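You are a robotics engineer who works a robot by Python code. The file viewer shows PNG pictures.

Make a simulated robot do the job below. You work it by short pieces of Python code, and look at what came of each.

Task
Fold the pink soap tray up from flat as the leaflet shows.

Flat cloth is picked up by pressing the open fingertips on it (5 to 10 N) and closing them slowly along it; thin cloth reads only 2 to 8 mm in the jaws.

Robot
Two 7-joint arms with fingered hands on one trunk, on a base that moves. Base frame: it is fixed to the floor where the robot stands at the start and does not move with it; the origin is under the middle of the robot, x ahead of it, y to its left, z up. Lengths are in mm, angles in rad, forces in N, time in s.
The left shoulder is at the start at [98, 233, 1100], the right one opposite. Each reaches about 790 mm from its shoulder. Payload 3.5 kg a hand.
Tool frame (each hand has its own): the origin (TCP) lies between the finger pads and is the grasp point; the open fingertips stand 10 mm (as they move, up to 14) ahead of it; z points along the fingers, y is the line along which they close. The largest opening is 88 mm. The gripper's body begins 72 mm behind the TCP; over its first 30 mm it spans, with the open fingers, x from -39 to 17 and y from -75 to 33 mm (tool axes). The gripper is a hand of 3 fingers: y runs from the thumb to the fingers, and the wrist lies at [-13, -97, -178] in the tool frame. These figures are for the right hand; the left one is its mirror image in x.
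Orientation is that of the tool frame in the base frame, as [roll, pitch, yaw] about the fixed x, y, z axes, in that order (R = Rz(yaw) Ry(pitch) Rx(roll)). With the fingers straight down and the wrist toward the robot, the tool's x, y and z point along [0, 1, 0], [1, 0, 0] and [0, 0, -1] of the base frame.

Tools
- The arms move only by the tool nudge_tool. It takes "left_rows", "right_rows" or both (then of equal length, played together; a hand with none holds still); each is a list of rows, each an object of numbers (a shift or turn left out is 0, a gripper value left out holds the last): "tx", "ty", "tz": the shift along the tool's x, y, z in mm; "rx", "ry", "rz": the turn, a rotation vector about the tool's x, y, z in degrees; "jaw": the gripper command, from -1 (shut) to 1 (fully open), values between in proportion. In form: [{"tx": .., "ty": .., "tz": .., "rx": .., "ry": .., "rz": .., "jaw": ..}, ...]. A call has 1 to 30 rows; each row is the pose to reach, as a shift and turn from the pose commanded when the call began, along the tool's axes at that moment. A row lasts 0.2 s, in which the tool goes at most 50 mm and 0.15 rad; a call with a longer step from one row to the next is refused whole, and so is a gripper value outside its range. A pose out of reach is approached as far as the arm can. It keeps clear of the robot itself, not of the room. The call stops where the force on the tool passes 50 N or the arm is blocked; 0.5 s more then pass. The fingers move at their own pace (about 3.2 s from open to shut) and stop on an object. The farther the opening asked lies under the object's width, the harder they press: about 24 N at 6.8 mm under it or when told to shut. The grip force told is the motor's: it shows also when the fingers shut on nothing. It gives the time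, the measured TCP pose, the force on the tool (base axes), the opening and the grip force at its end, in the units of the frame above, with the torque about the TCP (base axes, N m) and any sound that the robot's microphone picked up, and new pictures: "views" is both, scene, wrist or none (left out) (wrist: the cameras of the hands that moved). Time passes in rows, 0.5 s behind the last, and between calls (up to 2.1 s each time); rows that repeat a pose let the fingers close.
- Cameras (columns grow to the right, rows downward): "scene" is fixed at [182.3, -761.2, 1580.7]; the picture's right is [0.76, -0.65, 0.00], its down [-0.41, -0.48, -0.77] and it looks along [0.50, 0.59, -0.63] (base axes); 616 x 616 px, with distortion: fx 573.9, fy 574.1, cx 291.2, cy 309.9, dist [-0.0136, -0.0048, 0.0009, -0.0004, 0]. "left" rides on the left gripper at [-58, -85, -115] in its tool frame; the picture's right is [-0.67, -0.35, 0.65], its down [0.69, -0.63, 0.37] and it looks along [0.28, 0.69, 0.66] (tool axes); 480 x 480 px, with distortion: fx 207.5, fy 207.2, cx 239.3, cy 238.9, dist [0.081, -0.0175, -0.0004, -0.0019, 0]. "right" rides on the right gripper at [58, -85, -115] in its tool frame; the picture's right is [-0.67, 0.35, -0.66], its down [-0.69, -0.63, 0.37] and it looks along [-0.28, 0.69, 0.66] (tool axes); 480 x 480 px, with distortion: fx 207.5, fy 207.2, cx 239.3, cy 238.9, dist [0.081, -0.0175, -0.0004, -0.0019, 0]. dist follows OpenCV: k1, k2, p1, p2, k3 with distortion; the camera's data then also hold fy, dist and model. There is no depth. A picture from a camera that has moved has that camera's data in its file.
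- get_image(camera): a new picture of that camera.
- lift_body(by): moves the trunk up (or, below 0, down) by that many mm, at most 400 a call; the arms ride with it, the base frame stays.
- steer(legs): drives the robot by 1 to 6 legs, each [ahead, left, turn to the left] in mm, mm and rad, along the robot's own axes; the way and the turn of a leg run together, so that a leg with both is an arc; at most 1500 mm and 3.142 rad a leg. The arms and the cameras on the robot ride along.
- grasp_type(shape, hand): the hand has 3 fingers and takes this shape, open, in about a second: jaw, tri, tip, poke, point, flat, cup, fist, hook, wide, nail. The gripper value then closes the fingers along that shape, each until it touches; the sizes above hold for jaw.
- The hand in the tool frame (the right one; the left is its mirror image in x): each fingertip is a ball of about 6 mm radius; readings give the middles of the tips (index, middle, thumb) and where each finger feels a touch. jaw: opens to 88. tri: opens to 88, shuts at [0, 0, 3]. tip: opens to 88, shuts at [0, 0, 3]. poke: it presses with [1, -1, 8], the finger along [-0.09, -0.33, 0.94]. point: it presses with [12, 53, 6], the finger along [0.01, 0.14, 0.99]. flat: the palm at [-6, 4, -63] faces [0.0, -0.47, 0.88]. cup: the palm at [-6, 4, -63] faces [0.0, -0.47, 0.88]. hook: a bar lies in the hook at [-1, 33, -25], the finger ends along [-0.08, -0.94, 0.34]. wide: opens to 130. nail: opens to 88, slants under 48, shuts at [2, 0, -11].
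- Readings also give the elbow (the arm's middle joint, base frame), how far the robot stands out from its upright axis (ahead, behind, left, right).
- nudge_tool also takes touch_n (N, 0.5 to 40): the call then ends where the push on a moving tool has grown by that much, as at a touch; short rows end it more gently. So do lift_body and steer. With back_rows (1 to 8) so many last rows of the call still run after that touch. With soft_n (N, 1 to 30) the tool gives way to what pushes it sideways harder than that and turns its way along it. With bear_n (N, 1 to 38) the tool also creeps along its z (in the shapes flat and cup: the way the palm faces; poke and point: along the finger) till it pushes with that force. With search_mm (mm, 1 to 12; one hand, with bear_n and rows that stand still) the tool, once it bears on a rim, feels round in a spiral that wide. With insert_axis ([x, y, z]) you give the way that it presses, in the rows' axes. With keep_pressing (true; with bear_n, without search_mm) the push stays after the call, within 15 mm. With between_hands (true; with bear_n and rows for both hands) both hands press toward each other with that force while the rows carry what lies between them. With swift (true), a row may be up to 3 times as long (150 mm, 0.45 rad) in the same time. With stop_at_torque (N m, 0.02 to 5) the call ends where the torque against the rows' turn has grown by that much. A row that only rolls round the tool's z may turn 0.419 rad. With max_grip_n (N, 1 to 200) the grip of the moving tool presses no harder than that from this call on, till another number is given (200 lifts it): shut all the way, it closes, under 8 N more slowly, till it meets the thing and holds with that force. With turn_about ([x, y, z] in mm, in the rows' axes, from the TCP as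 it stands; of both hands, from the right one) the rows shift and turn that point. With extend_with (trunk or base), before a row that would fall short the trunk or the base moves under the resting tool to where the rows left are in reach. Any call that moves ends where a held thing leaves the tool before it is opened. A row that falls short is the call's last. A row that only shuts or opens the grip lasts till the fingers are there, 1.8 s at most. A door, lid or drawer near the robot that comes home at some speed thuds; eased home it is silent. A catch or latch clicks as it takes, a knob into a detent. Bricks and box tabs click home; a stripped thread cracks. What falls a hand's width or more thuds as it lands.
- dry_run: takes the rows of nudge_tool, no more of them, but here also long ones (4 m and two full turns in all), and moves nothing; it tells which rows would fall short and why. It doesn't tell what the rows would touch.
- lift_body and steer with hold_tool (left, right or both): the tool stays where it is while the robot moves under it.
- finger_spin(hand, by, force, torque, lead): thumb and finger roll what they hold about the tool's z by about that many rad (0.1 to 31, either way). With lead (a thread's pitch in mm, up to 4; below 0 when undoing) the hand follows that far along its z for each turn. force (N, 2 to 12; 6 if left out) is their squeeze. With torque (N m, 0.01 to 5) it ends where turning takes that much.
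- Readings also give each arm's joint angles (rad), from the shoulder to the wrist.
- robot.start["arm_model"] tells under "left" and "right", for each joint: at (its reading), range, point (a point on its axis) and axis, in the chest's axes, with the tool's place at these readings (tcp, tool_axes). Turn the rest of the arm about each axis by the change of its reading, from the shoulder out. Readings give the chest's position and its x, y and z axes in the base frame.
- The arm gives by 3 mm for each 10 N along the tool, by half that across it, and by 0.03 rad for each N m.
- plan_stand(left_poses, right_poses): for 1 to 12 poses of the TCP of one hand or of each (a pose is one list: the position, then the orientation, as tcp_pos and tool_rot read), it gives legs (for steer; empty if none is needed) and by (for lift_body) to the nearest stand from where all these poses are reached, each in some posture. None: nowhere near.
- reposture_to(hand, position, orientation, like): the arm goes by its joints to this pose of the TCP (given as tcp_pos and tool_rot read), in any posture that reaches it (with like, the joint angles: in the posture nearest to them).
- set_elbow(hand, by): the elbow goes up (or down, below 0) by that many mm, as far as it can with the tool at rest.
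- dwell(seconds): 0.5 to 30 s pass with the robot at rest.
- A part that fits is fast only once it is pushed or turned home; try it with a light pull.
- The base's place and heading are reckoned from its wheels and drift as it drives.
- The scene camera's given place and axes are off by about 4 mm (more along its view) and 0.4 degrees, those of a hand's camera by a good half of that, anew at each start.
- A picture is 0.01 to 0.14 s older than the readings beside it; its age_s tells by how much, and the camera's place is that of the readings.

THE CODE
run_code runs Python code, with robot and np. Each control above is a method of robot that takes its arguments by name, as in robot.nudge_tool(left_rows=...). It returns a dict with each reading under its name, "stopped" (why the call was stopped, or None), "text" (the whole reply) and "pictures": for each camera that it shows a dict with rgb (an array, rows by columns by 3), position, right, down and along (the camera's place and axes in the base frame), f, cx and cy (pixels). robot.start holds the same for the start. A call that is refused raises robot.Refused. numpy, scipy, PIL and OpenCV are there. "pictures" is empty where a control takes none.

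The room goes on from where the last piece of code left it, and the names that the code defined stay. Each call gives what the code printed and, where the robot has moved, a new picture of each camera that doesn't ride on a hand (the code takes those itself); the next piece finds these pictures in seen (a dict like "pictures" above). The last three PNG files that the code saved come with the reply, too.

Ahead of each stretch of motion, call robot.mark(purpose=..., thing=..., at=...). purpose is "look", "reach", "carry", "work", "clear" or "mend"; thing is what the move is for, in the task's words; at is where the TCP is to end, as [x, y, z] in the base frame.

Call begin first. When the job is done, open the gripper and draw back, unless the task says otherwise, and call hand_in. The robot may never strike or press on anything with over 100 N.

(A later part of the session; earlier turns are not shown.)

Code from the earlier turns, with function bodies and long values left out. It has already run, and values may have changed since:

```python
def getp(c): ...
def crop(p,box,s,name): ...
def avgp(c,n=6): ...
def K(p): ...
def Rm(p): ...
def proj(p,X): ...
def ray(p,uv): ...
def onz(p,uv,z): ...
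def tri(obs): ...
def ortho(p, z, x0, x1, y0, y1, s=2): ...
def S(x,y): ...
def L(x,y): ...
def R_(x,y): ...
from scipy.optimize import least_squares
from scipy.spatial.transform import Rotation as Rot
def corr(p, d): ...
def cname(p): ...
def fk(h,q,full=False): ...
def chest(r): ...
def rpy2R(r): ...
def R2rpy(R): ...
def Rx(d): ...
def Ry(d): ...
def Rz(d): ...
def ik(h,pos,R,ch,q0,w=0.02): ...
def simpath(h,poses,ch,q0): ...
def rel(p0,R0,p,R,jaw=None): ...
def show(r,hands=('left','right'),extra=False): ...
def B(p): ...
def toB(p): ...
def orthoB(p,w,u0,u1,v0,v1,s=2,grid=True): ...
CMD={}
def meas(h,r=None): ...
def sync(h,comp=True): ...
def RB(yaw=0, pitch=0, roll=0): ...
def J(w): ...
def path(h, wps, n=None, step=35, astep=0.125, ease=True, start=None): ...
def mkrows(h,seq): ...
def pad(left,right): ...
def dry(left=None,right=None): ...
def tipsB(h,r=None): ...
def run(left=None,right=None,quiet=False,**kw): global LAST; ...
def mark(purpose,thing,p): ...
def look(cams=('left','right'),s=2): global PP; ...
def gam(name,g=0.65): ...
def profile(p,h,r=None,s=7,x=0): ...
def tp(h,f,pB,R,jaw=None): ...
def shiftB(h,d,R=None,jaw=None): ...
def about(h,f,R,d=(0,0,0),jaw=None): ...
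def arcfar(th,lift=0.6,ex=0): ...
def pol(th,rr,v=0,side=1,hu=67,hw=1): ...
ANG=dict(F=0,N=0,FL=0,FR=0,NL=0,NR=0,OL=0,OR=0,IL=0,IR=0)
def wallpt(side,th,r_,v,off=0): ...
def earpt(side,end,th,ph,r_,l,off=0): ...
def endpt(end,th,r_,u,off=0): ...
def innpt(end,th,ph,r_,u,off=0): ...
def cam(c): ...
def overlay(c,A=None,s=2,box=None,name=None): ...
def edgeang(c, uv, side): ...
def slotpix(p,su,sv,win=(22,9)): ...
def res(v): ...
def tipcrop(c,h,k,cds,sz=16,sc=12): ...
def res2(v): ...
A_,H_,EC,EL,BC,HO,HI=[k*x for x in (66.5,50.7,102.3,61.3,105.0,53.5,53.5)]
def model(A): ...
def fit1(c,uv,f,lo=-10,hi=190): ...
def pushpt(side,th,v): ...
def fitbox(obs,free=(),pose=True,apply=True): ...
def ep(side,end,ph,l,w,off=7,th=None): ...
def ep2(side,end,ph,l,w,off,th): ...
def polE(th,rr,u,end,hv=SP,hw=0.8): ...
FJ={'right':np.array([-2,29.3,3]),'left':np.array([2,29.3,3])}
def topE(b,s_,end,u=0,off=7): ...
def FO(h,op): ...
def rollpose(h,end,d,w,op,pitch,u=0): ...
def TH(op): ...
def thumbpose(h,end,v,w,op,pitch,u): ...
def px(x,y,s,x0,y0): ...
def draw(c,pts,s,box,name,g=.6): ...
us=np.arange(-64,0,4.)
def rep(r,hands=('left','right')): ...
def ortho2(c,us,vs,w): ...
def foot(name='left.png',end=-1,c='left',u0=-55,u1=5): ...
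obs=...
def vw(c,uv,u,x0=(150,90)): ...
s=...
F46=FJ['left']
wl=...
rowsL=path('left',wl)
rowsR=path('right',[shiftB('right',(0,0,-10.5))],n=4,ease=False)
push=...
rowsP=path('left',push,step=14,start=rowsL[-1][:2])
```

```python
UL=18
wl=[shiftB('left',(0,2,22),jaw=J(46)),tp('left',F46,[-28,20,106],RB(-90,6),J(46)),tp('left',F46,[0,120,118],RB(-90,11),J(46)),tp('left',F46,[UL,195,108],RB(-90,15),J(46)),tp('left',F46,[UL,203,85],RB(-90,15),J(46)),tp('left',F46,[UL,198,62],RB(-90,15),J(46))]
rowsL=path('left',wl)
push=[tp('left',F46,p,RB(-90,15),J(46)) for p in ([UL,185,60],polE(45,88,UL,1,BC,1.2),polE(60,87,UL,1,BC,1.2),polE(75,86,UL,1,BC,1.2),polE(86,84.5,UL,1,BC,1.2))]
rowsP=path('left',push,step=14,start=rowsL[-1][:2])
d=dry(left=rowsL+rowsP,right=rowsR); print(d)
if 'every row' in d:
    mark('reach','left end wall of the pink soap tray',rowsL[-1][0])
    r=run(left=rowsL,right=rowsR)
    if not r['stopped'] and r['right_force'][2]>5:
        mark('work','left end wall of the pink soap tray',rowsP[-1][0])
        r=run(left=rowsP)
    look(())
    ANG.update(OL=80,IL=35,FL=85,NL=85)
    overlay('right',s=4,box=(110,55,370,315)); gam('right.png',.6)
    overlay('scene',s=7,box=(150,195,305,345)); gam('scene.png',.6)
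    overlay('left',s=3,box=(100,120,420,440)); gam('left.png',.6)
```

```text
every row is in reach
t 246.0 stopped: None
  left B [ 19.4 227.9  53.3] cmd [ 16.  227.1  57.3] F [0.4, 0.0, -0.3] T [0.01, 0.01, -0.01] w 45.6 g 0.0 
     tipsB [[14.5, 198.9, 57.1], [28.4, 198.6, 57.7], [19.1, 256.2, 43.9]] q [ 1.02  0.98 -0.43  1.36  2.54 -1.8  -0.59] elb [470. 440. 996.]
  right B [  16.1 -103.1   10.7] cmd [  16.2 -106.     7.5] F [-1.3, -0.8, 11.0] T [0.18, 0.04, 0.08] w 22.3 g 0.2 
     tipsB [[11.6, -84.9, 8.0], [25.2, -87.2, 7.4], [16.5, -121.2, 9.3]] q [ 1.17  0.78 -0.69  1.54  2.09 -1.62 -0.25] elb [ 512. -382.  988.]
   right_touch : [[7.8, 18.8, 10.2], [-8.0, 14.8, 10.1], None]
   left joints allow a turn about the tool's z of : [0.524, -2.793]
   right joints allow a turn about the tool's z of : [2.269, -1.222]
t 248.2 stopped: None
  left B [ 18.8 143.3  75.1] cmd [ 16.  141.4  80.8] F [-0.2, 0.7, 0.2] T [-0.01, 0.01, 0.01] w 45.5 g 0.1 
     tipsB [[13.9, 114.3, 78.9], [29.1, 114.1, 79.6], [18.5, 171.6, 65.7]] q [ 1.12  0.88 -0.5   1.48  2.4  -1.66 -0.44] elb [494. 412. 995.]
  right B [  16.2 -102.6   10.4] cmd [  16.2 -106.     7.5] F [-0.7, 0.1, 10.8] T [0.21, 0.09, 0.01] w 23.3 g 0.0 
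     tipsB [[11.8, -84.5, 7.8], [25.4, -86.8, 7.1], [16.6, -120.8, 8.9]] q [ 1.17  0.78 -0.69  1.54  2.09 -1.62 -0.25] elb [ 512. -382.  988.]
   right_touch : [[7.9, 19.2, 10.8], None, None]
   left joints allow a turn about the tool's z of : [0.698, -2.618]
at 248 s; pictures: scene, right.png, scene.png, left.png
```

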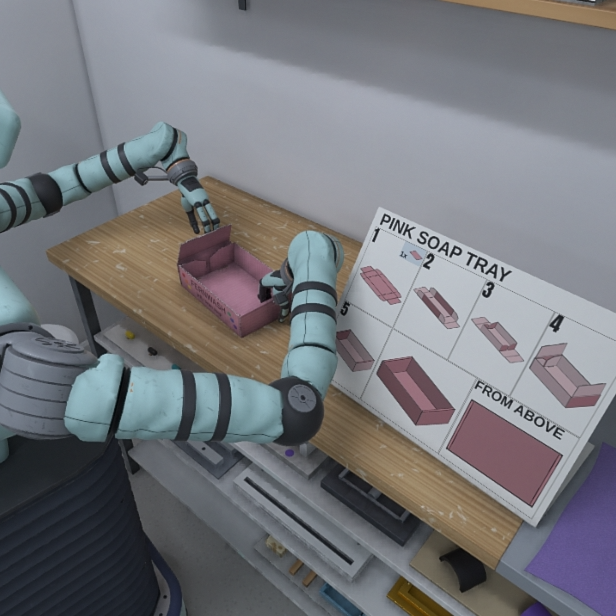

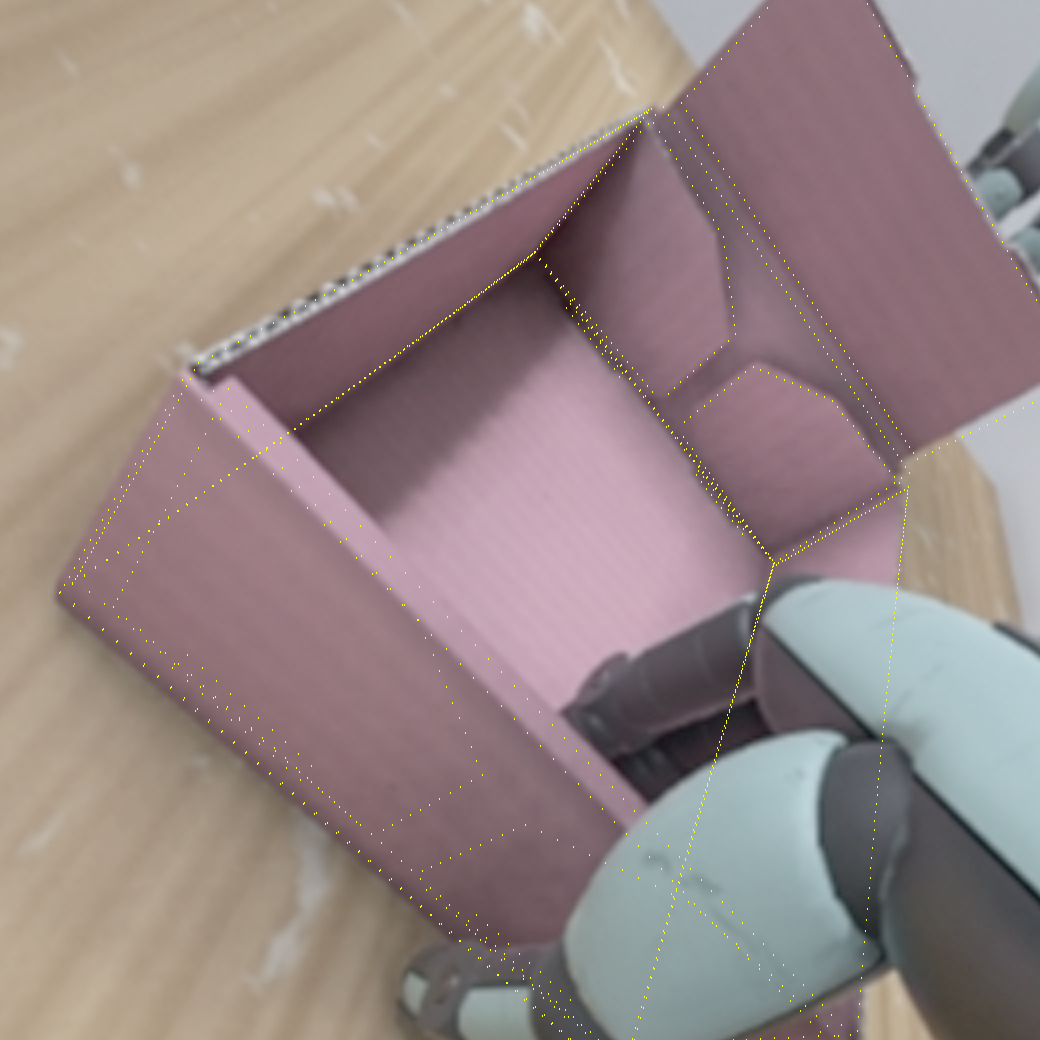

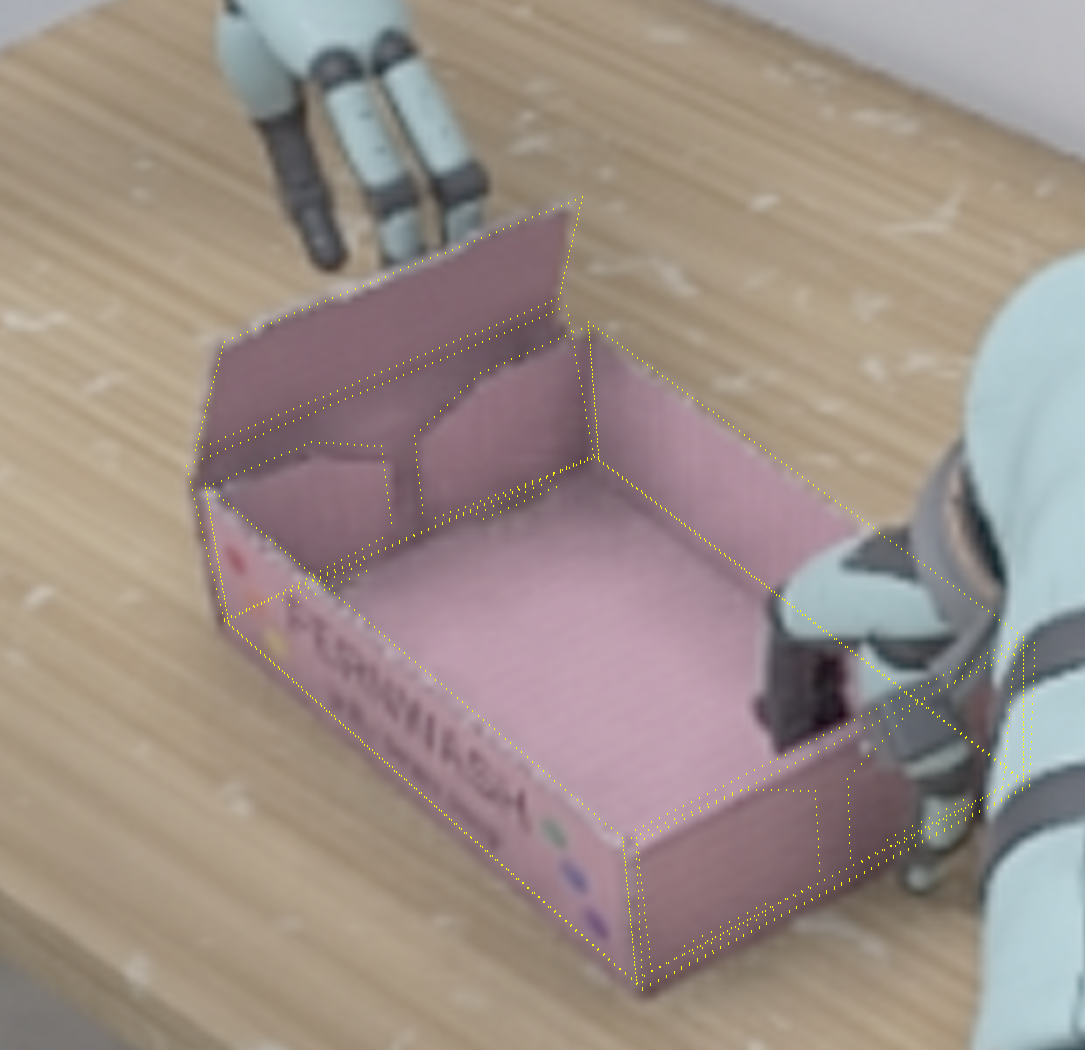

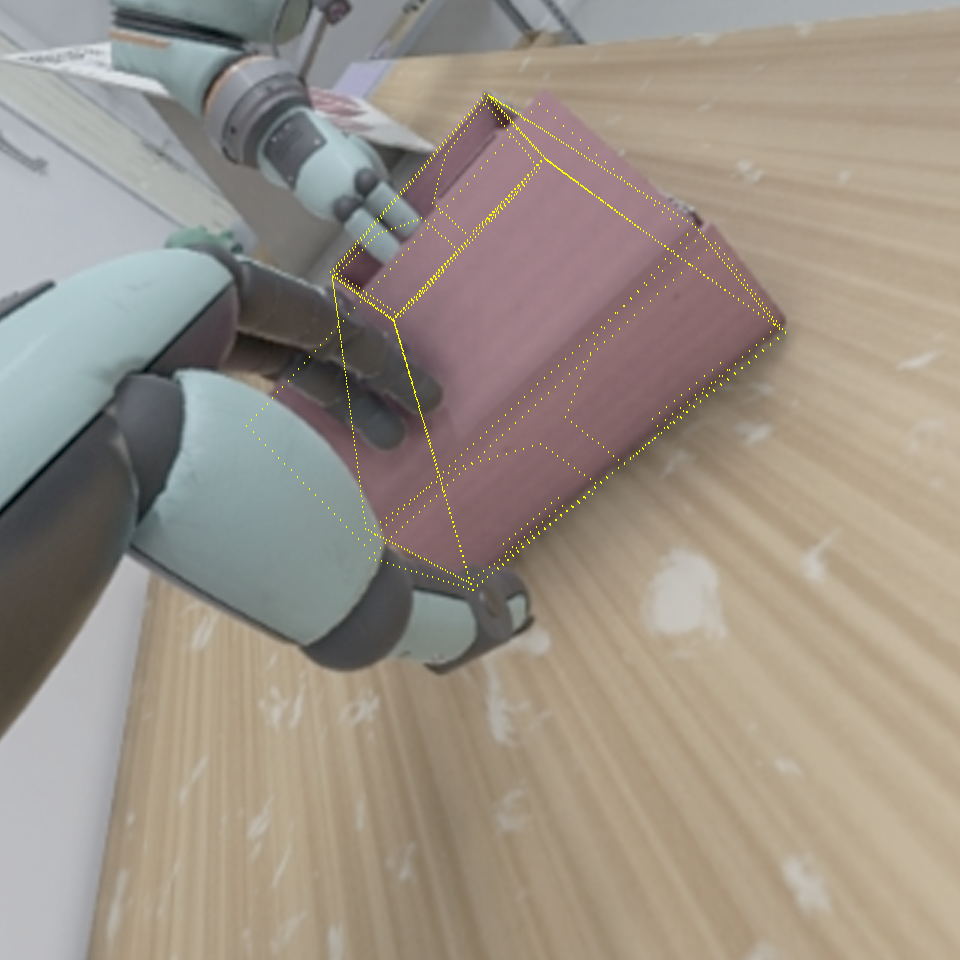

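```python
CMD['left']=(meas('left')[0],CMD['left'][1])
FL=FO('left',37)
wl=[tp('left',F,[20,v,w],RB(-90,p),J(op)) for F,v,w,p,op in [(FO('left',40),109.5,91,15,37),(FL,98,91,14,37),(FL,88,85,13,37),(FL,80,76,12,37),(FL,75,66,11,37),(FL,73,59,10,37)]]
rows=path('left',wl,step=8)
d=dry(left=rows); print(len(rows),d)
if 'every row' in d:
    mark('work','left inner wall of the pink soap tray',rows[-1][0])
    r=run(left=rows)
    look(())
    ANG.update(OL=86,IL=100,FL=88,NL=88)
    overlay('right',s=6,box=(200,50,370,230)); gam('right.png',.5)
    overlay('scene',s=7,box=(150,195,305,345)); gam('scene.png',.6)
    overlay('left',s=3,box=(100,120,420,440)); gam('left.png',.6)
```

```text
11 every row is in reach
t 250.9 stopped: None
  left B [17.7 96.3 58.7] cmd [18.  97.9 57.6] F [0.3, -0.5, 2.0] T [-0.04, 0.0, 0.02] w 36.9 g 0.1 
     tipsB [[12.7, 72.1, 60.6], [26.4, 71.8, 59.7], [18.0, 120.0, 52.9]] q [ 1.18  0.8  -0.59  1.5   2.26 -1.62 -0.36] elb [511. 386. 994.]
  right B [  16.8 -102.8   11.4] cmd [  16.2 -106.     7.5] F [0.6, 1.6, 9.1] T [0.2, 0.05, -0.01] w 22.9 g 0.0 
     tipsB [[11.7, -85.8, 9.0], [26.0, -87.0, 8.1], [17.2, -120.9, 9.9]] q [ 1.17  0.78 -0.69  1.54  2.09 -1.62 -0.25] elb [ 512. -382.  988.]
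   left_touch : [None, [8.4, 23.3, 9.8], None]
   right_touch : [[8.0, 17.5, 10.4], [-6.9, 16.3, 9.8], None]
   left joints allow a turn about the tool's z of : [0.873, -2.443]
at 251 s; pictures: scene, right.png, scene.png, left.png
```

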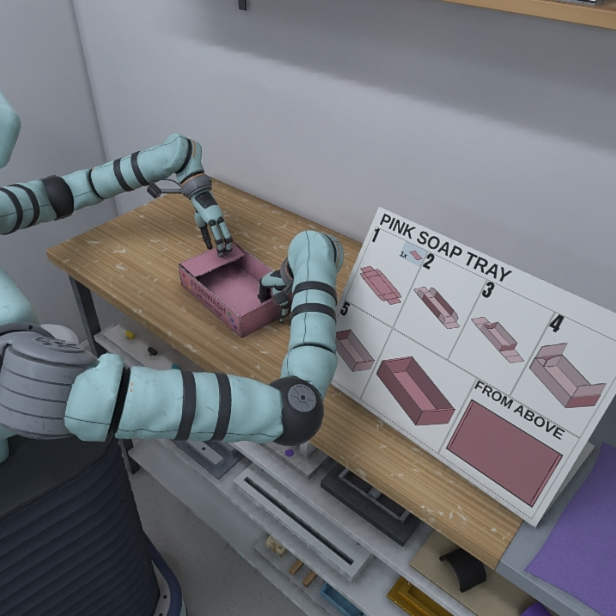

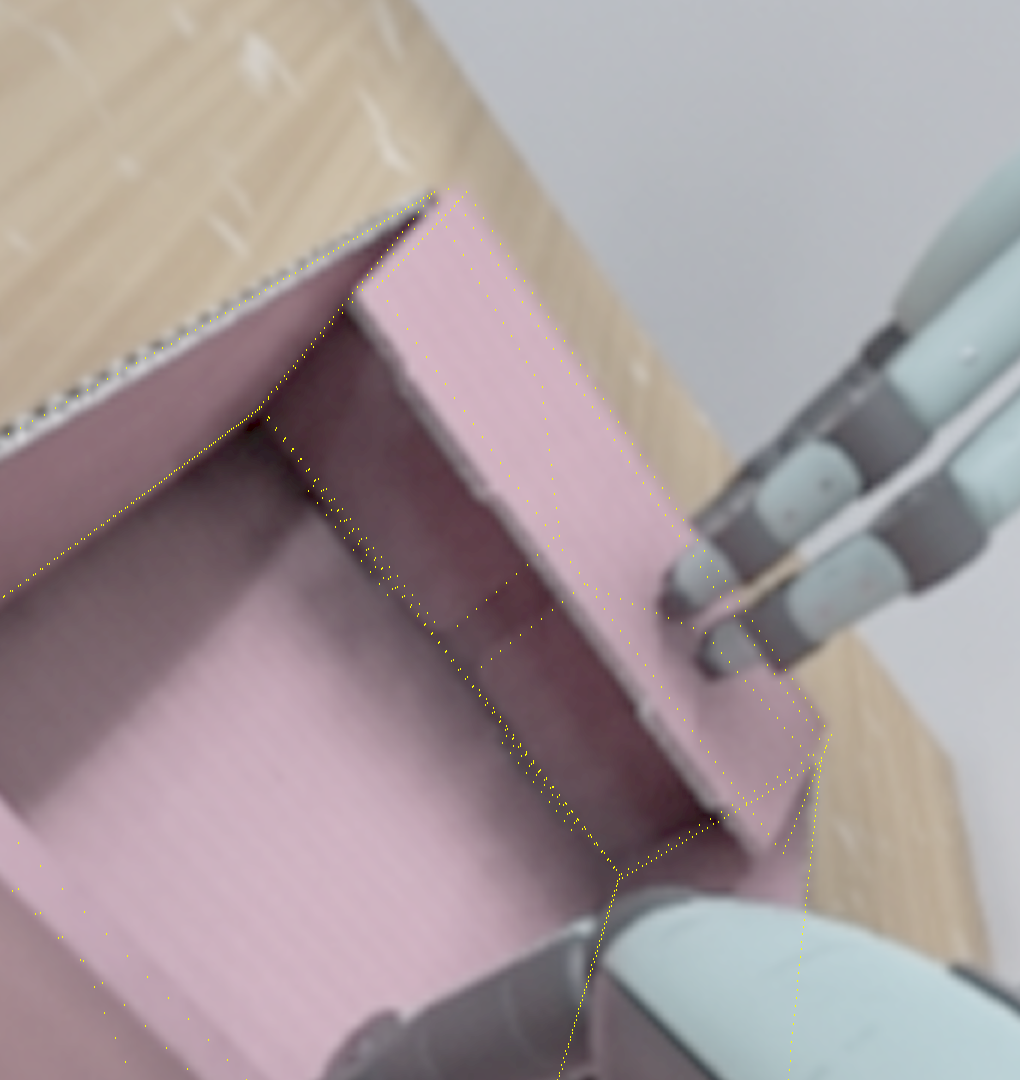

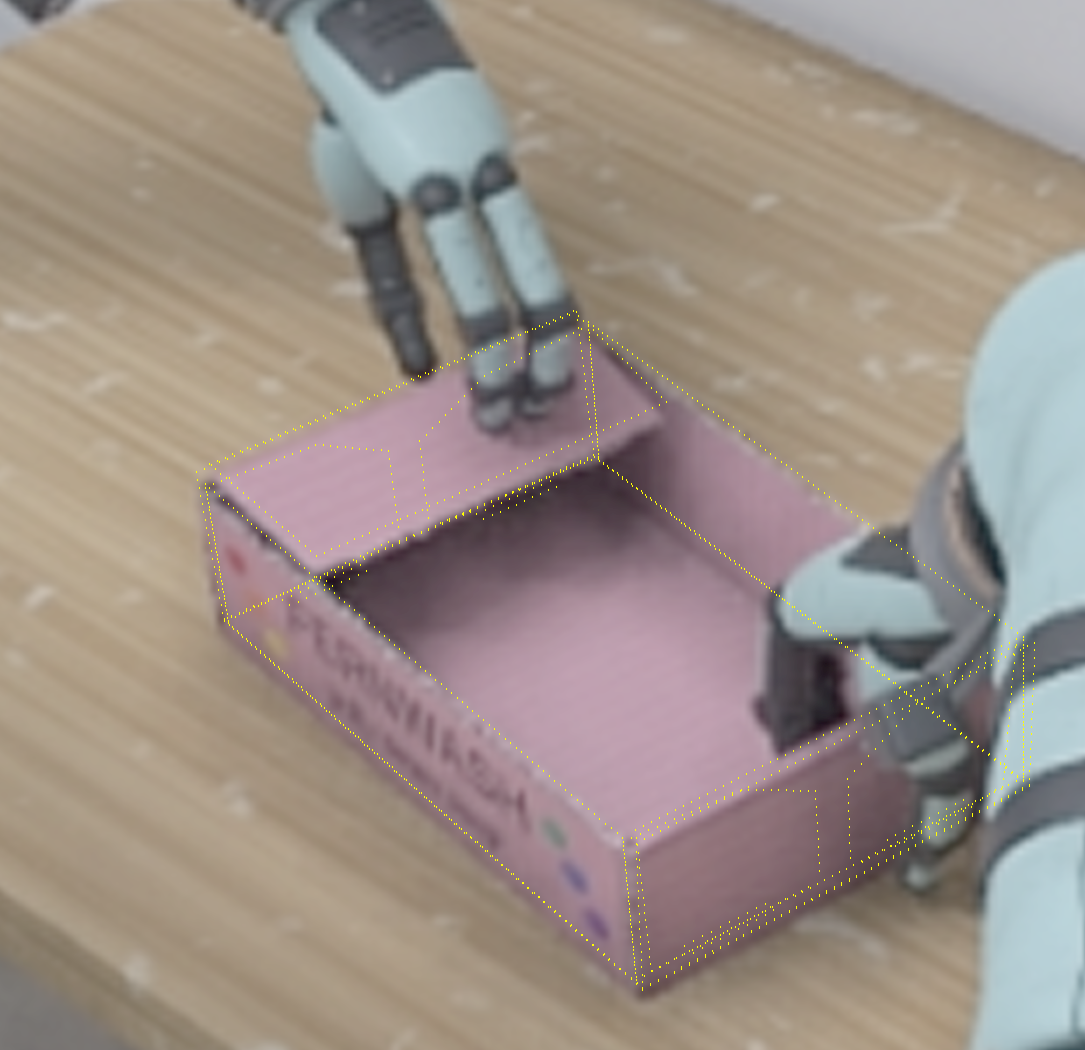

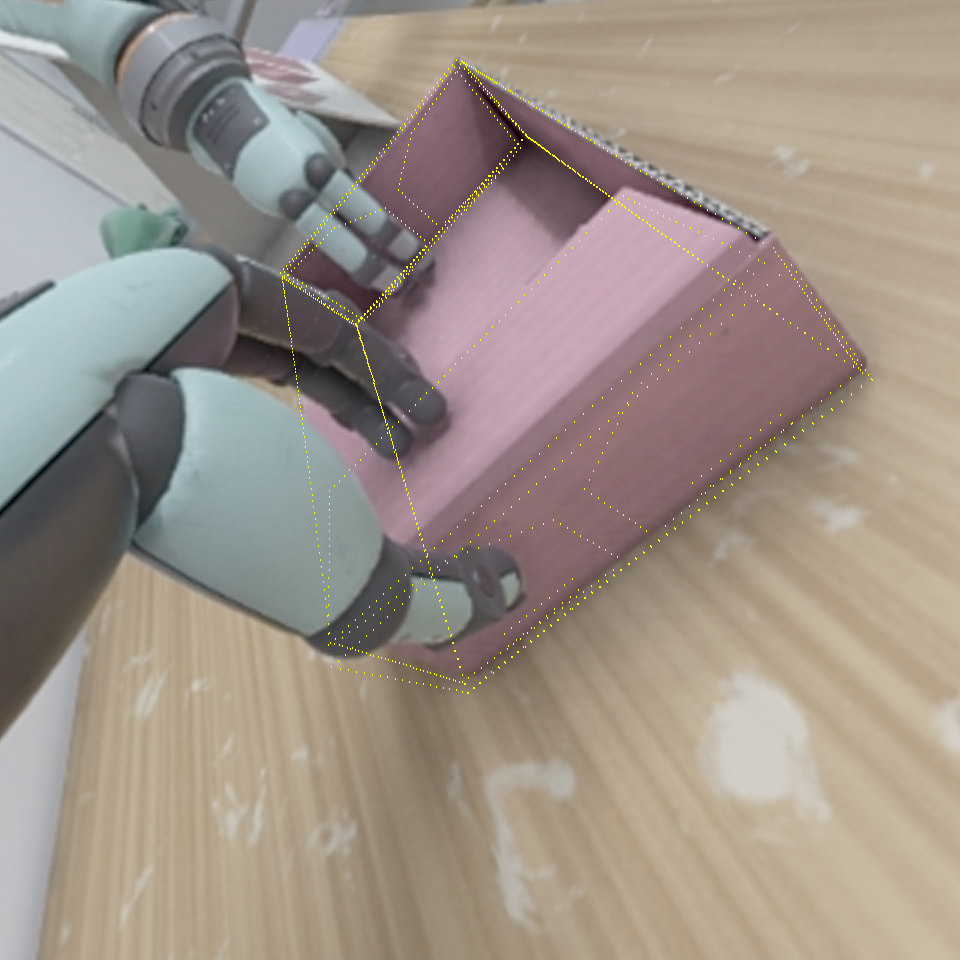

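```python
off=CMD['left'][0]-meas('left')[0]; print(off)
seq=[(34.3,55.5,37,9.5),(33.8,49.3,37,9),(32.5,43,34,8),(30.5,37,31,7),(28.5,31,28,5.5),(26,25.8,25,4),(23.5,21.8,21.5,3),(21,19.3,18,2)]
rows=[(p+off,R,j) for p,R,j in [rollpose('left',1,*s,u=20) for s in seq]]
R=RB(-90,0)
rows2=[(B([18,101.5,18.5])+off,RB(-90,1),-1),(B([18,103,17.5])+off,R,-1),(B([18,104,17])+off,R,-1),(B([18,104.5,16.5])+off,R,-1)]
rows2+=[rows2[-1]]*2
d=dry(left=rows+rows2); print(len(rows),d)
if 'every row' in d:
    mark('work','left inner wall of the pink soap tray',rows2[-1][0])
    r=run(left=rows,touch_n=13)
    if not r['stopped']: r=run(left=rows2)
    look(())
    ANG.update(OL=89,IL=180,FL=90,NL=90)
    crop(PP['right'],(200,50,370,230),6,'right.png'); gam('right.png',.5)
    overlay('scene',s=7,box=(150,195,305,345)); gam('scene.png',.6)
    overlay('left',s=3,box=(100,120,420,440)); gam('left.png',.6)
```

```text
[ 0.36940308  1.61295299 -1.05205155]
8 every row is in reach
t 253.2 stopped: None
  left B [ 17.8 100.7  21.3] cmd [ 18.3 102.5  20.7] F [0.3, -1.8, 2.0] T [-0.02, 0.02, 0.05] w 18.0 g 5.6 
     tipsB [[12.6, 87.3, 20.7], [27.0, 86.4, 19.0], [17.3, 109.9, 20.3]] q [ 1.19  0.78 -0.67  1.49  2.16 -1.64 -0.33] elb [516. 378. 994.]
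  right B [  16.6 -101.6   12.9] cmd [  16.2 -106.     7.5] F [-1.2, 2.4, 10.9] T [0.21, 0.07, 0.04] w 20.9 g 0.1 
     tipsB [[11.8, -85.2, 7.4], [26.0, -84.6, 9.1], [16.9, -119.8, 11.4]] q [ 1.17  0.78 -0.69  1.54  2.09 -1.62 -0.25] elb [ 512. -382.  988.]
   left_touch : [[-5.5, 9.0, 2.7], [9.2, 8.9, 2.6], [-1.6, -4.0, 1.7]]
   right_touch : [[7.6, 18.2, 10.0], [-6.9, 15.2, 10.2], None]
   left joints allow a turn about the tool's z of : [1.047, -2.443]
t 255.1 stopped: None
  left B [ 18.3 103.3  19. ] cmd [ 18.3 106.1  15.4] F [1.3, -2.7, 5.8] T [-0.09, -0.01, 0.05] w 9.1 g 24.0 
     tipsB [[13.7, 95.6, 17.7], [27.4, 94.7, 17.2], [18.1, 107.7, 18.8]] q [ 1.2   0.78 -0.69  1.49  2.15 -1.65 -0.31] elb [516. 375. 997.]
  right B [  17.  -103.2   13.7] cmd [  16.2 -106.     7.5] F [1.0, 2.5, 10.0] T [0.23, 0.08, -0.05] w 23.1 g 0.1 
     tipsB [[12.4, -86.4, 9.9], [26.2, -86.5, 10.4], [17.3, -121.3, 12.2]] q [ 1.17  0.78 -0.69  1.54  2.09 -1.62 -0.25] elb [ 512. -382.  988.]
   left_mean force : [0.08, -1.6, 5.52]
   left_touch : [[-5.1, 5.6, 2.1], [9.3, 4.4, 2.3], [-0.6, -1.4, -0.3]]
   right_mean force : [1.34, 2.34, 9.73]
   right_touch : [[9.4, 17.6, 10.2], [-7.1, 15.9, 9.6], None]
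   left joints allow a turn about the tool's z of : [1.047, -2.443]
at 255 s; pictures: scene, right.png, scene.png, left.png
```

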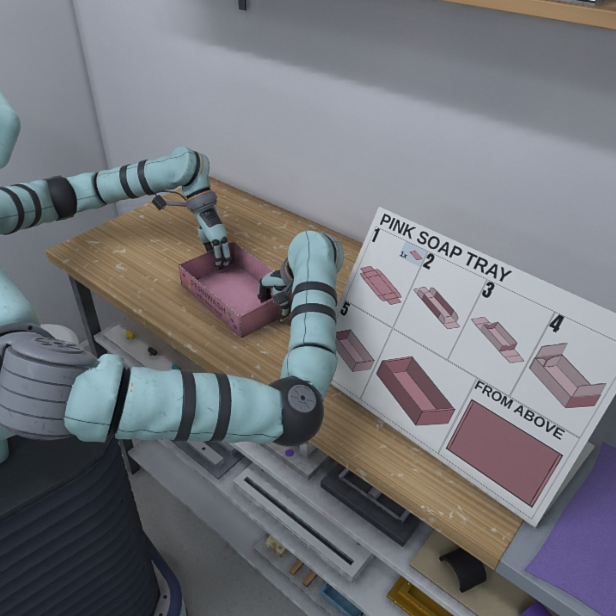

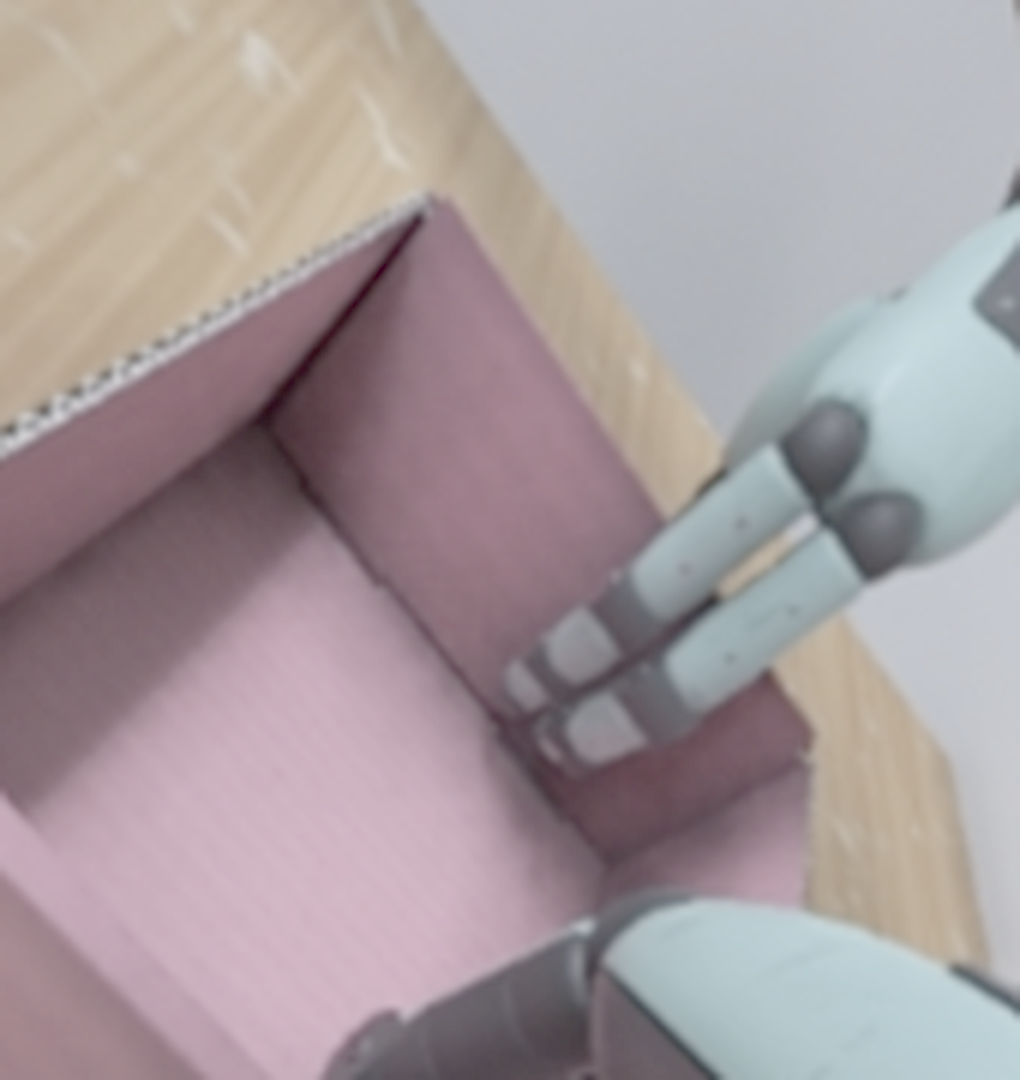

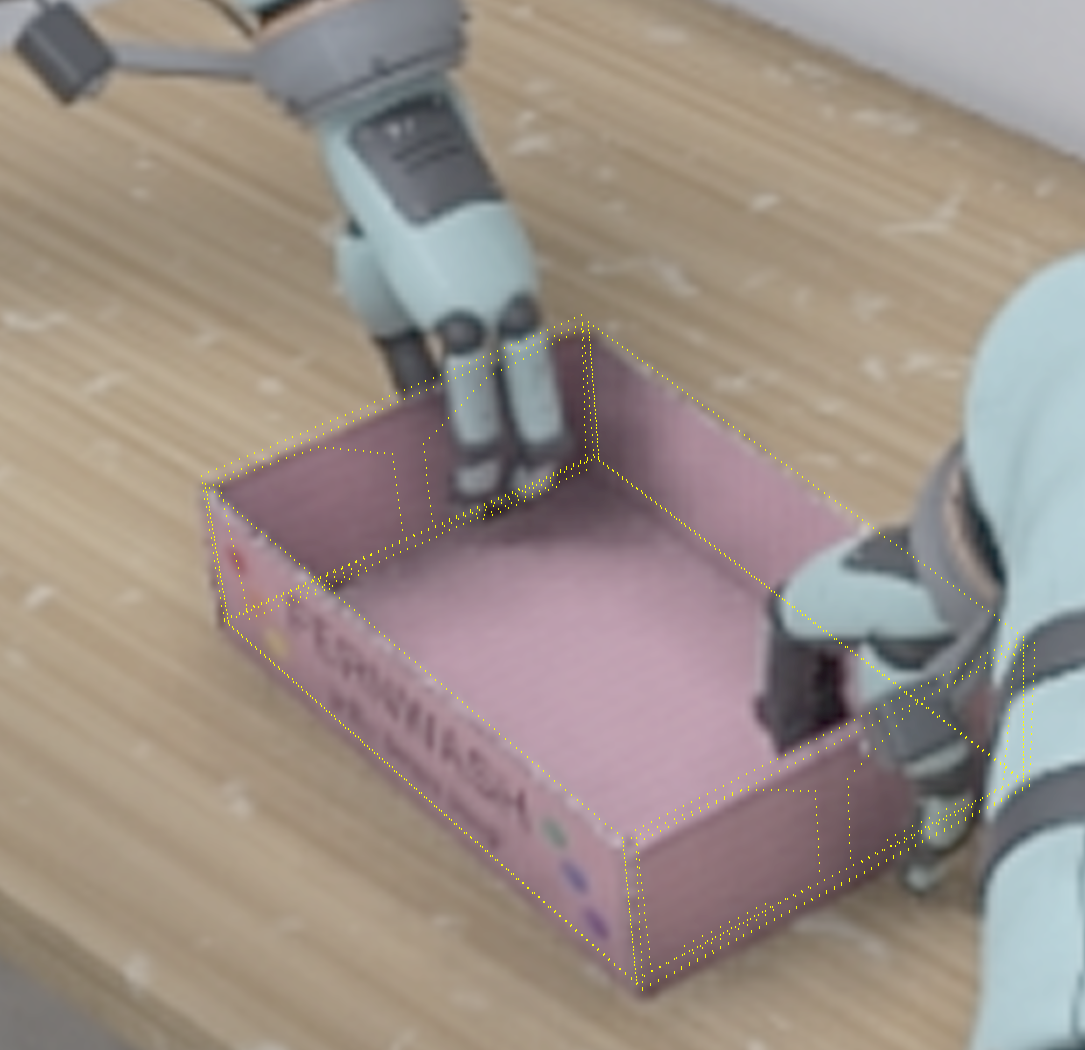

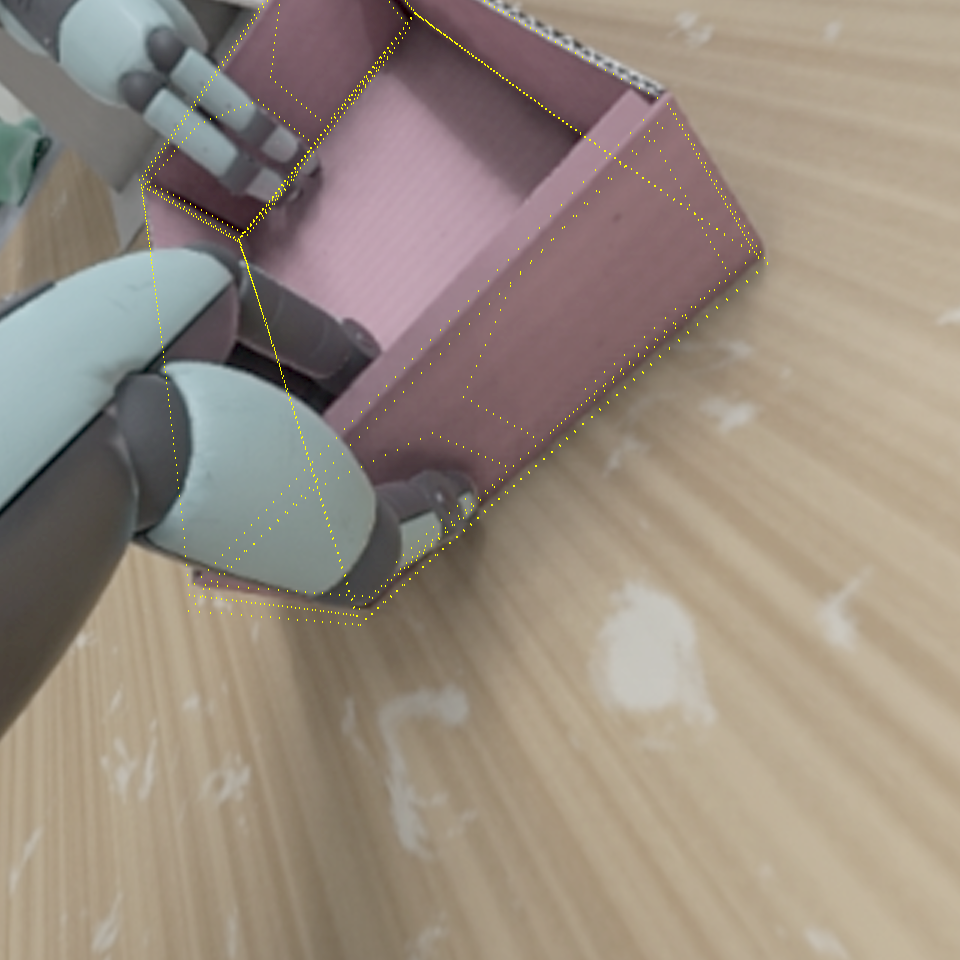

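```python
def uv_at(c,uv,w,x0=(0,100)):
    return least_squares(lambda x:proj(cam(c),B([x[0],x[1],w]))[0]-(np.array(uv)/2-.5),x0).x.round(1)
print([uv_at('left',px(x,y,3,100,120),56) for x,y in [(630,92),(500,226),(325,416)]], [uv_at('left',px(x,y,3,100,120),54) for x,y in [(668,93),(347,436)]])
F37=FO('right',37)
pm=meas('right')[0]
CMD['right']=(pm-np.array([0,0,4.0]),CMD['right'][1])
wl=[(B([17,-104,40]),RB(90,0),J(37)),(B([16,-102,74]),RB(90,1),J(37)),tp('right',F37,[-15,0,84],RB(90,2),J(37)),tp('right',F37,[-38,88,75],RB(90,3),J(37)),tp('right',F37,[-38,100,66],RB(90,3),J(37))]
rows=path('right',wl,step=28)
d=dry(right=rows); print(len(rows),d)
if 'every row' in d:
    mark('reach','top of the left inner wall of the pink soap tray',rows[-1][0])
    r=run(right=rows)
    look(())
    pts=[([[u,98,56] for u in us],(255,255,0)),([[u,107,54] for u in us],(0,255,0)),(tipsB('right'),(255,0,0))]
    draw('right',pts,10,(175,215,275,315),'right.png')
    draw('left',pts,8,(225,135,345,255),'left.png')
```

```text
[array([-66.2,  98.9]), array([-36.7,  98. ]), array([14.2, 98.8])] [array([-69.3, 103.5]), array([ 12.4, 105.5])]
12 every row is in reach
t 257.9 stopped: None
  left B [ 18.4 103.9  17.3] cmd [ 18.3 106.1  15.4] F [1.2, -1.7, 7.0] T [-0.09, 0.04, 0.06] w 7.9 g 23.6 
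     tipsB [[11.5, 96.2, 15.4], [27.6, 95.3, 15.5], [17.1, 109.1, 17.2]] q [ 1.2   0.78 -0.69  1.49  2.15 -1.65 -0.31] elb [516. 379. 994.]
  right B [-41.6  75.1  64.9] cmd [-40.   75.1  67.7] F [-0.6, 0.6, 5.0] T [0.11, 0.04, 0.03] w 35.5 g 0.0 
     tipsB [[-46.2, 98.2, 62.3], [-32.2, 99.5, 61.5], [-41.5, 49.7, 62.0]] q [ 1.41  0.48 -0.84  1.58  1.88 -1.5   0.13] elb [ 555. -273. 1013.]
   left_touch : [[-7.5, 4.8, 2.0], [8.8, 4.4, 1.7], [-0.7, -0.8, -0.4]]
   right_touch : [[8.4, 23.4, 9.4], [-9.6, 25.8, 9.6], None]
   right joints allow a turn about the tool's z of : [2.443, -1.396]
at 258 s; pictures: scene, right.png, left.png
```

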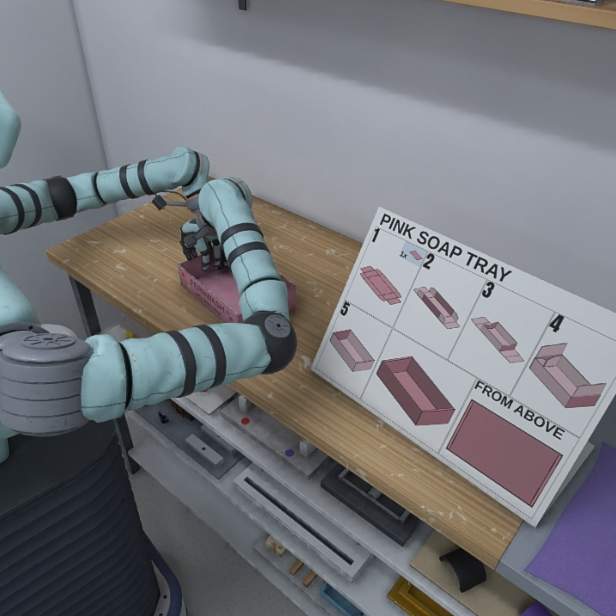

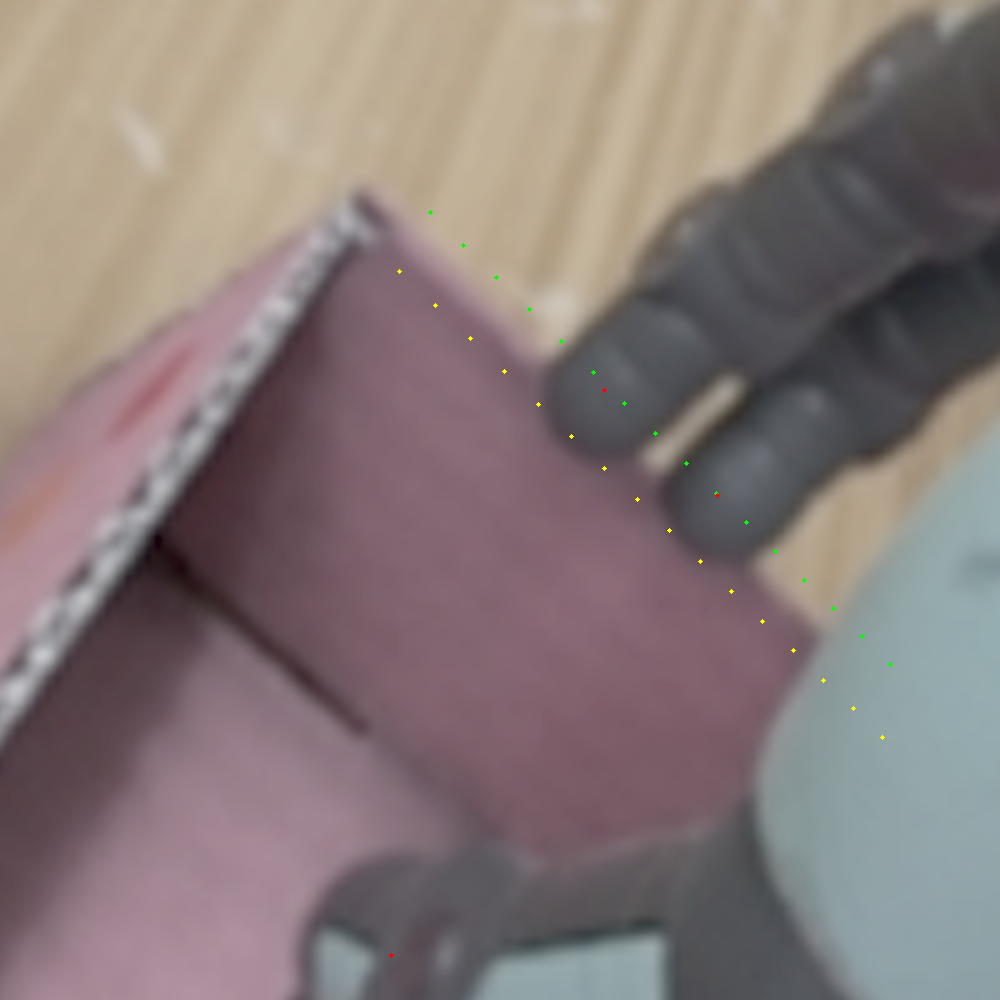

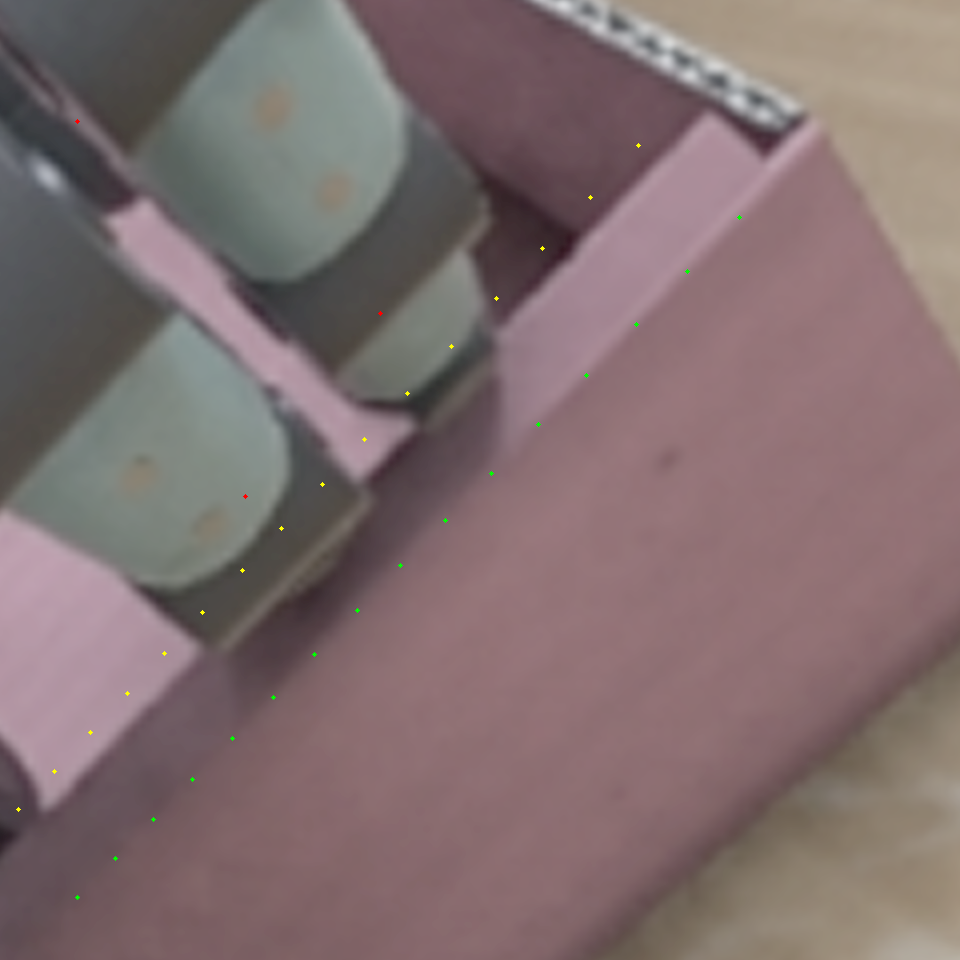

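```python
rows=[shiftB('right',(0,1,2.2)),shiftB('right',(0,2.5,2)),shiftB('right',(0,2.5,-1))]
mark('work','top of the left inner wall of the pink soap tray',B([-41.6,77.5,62]))
r=run(right=rows,quiet=True); rep(r,())
r=run(right=[shiftB('right',(0,0,0))]*6,bear_n=22)
look(())
pts=[([[u,98,56] for u in us],(255,255,0)),([[u,107,54] for u in us],(0,255,0)),(tipsB('right'),(255,0,0))]
draw('right',pts,10,(175,215,275,315),'right.png')
draw('left',pts,8,(225,135,345,255),'left.png')
```

```text
t 258.9 stopped: None
   left_touch : [[-7.2, 4.9, 2.6], [8.0, 4.9, 1.7], [-1.1, -1.1, -0.6]]
   right_touch : [[5.6, 25.3, 9.1], [-8.1, 24.9, 8.9], None]
   right joints allow a turn about the tool's z of : [2.443, -1.396]
t 260.6 stopped: None
  left B [ 17.4 106.8  17.7] cmd [ 18.3 106.1  15.4] F [-1.2, 2.9, 6.8] T [-0.04, 0.03, 0.01] w 7.6 g 24.2 
     tipsB [[13.3, 98.9, 15.5], [26.1, 98.9, 15.3], [17.0, 112.6, 17.0]] q [ 1.19  0.78 -0.69  1.48  2.15 -1.65 -0.32] elb [515. 380. 992.]
  right B [-39.4  79.7  62.5] cmd [-39.7  79.8  56.4] F [1.9, 0.6, 20.5] T [0.64, 0.09, -0.05] w 39.3 g 0.1 
     tipsB [[-43.8, 108.4, 60.1], [-30.6, 104.0, 62.1], [-39.3, 54.4, 59.0]] q [ 1.39  0.47 -0.83  1.58  1.87 -1.48  0.11] elb [ 555. -278. 1007.]
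   left_mean force : [-1.12, 2.08, 6.51]
   left_touch : [[-3.9, 4.4, 2.8], [9.0, 5.3, 2.9], [-1.0, -1.9, 0.4]]
   right_mean force : [1.05, -0.96, 18.43]
   right_touch : [[7.4, 30.4, 9.9], None, None]
   right joints allow a turn about the tool's z of : [2.269, -1.396]
at 261 s; pictures: scene, right.png, left.png
```

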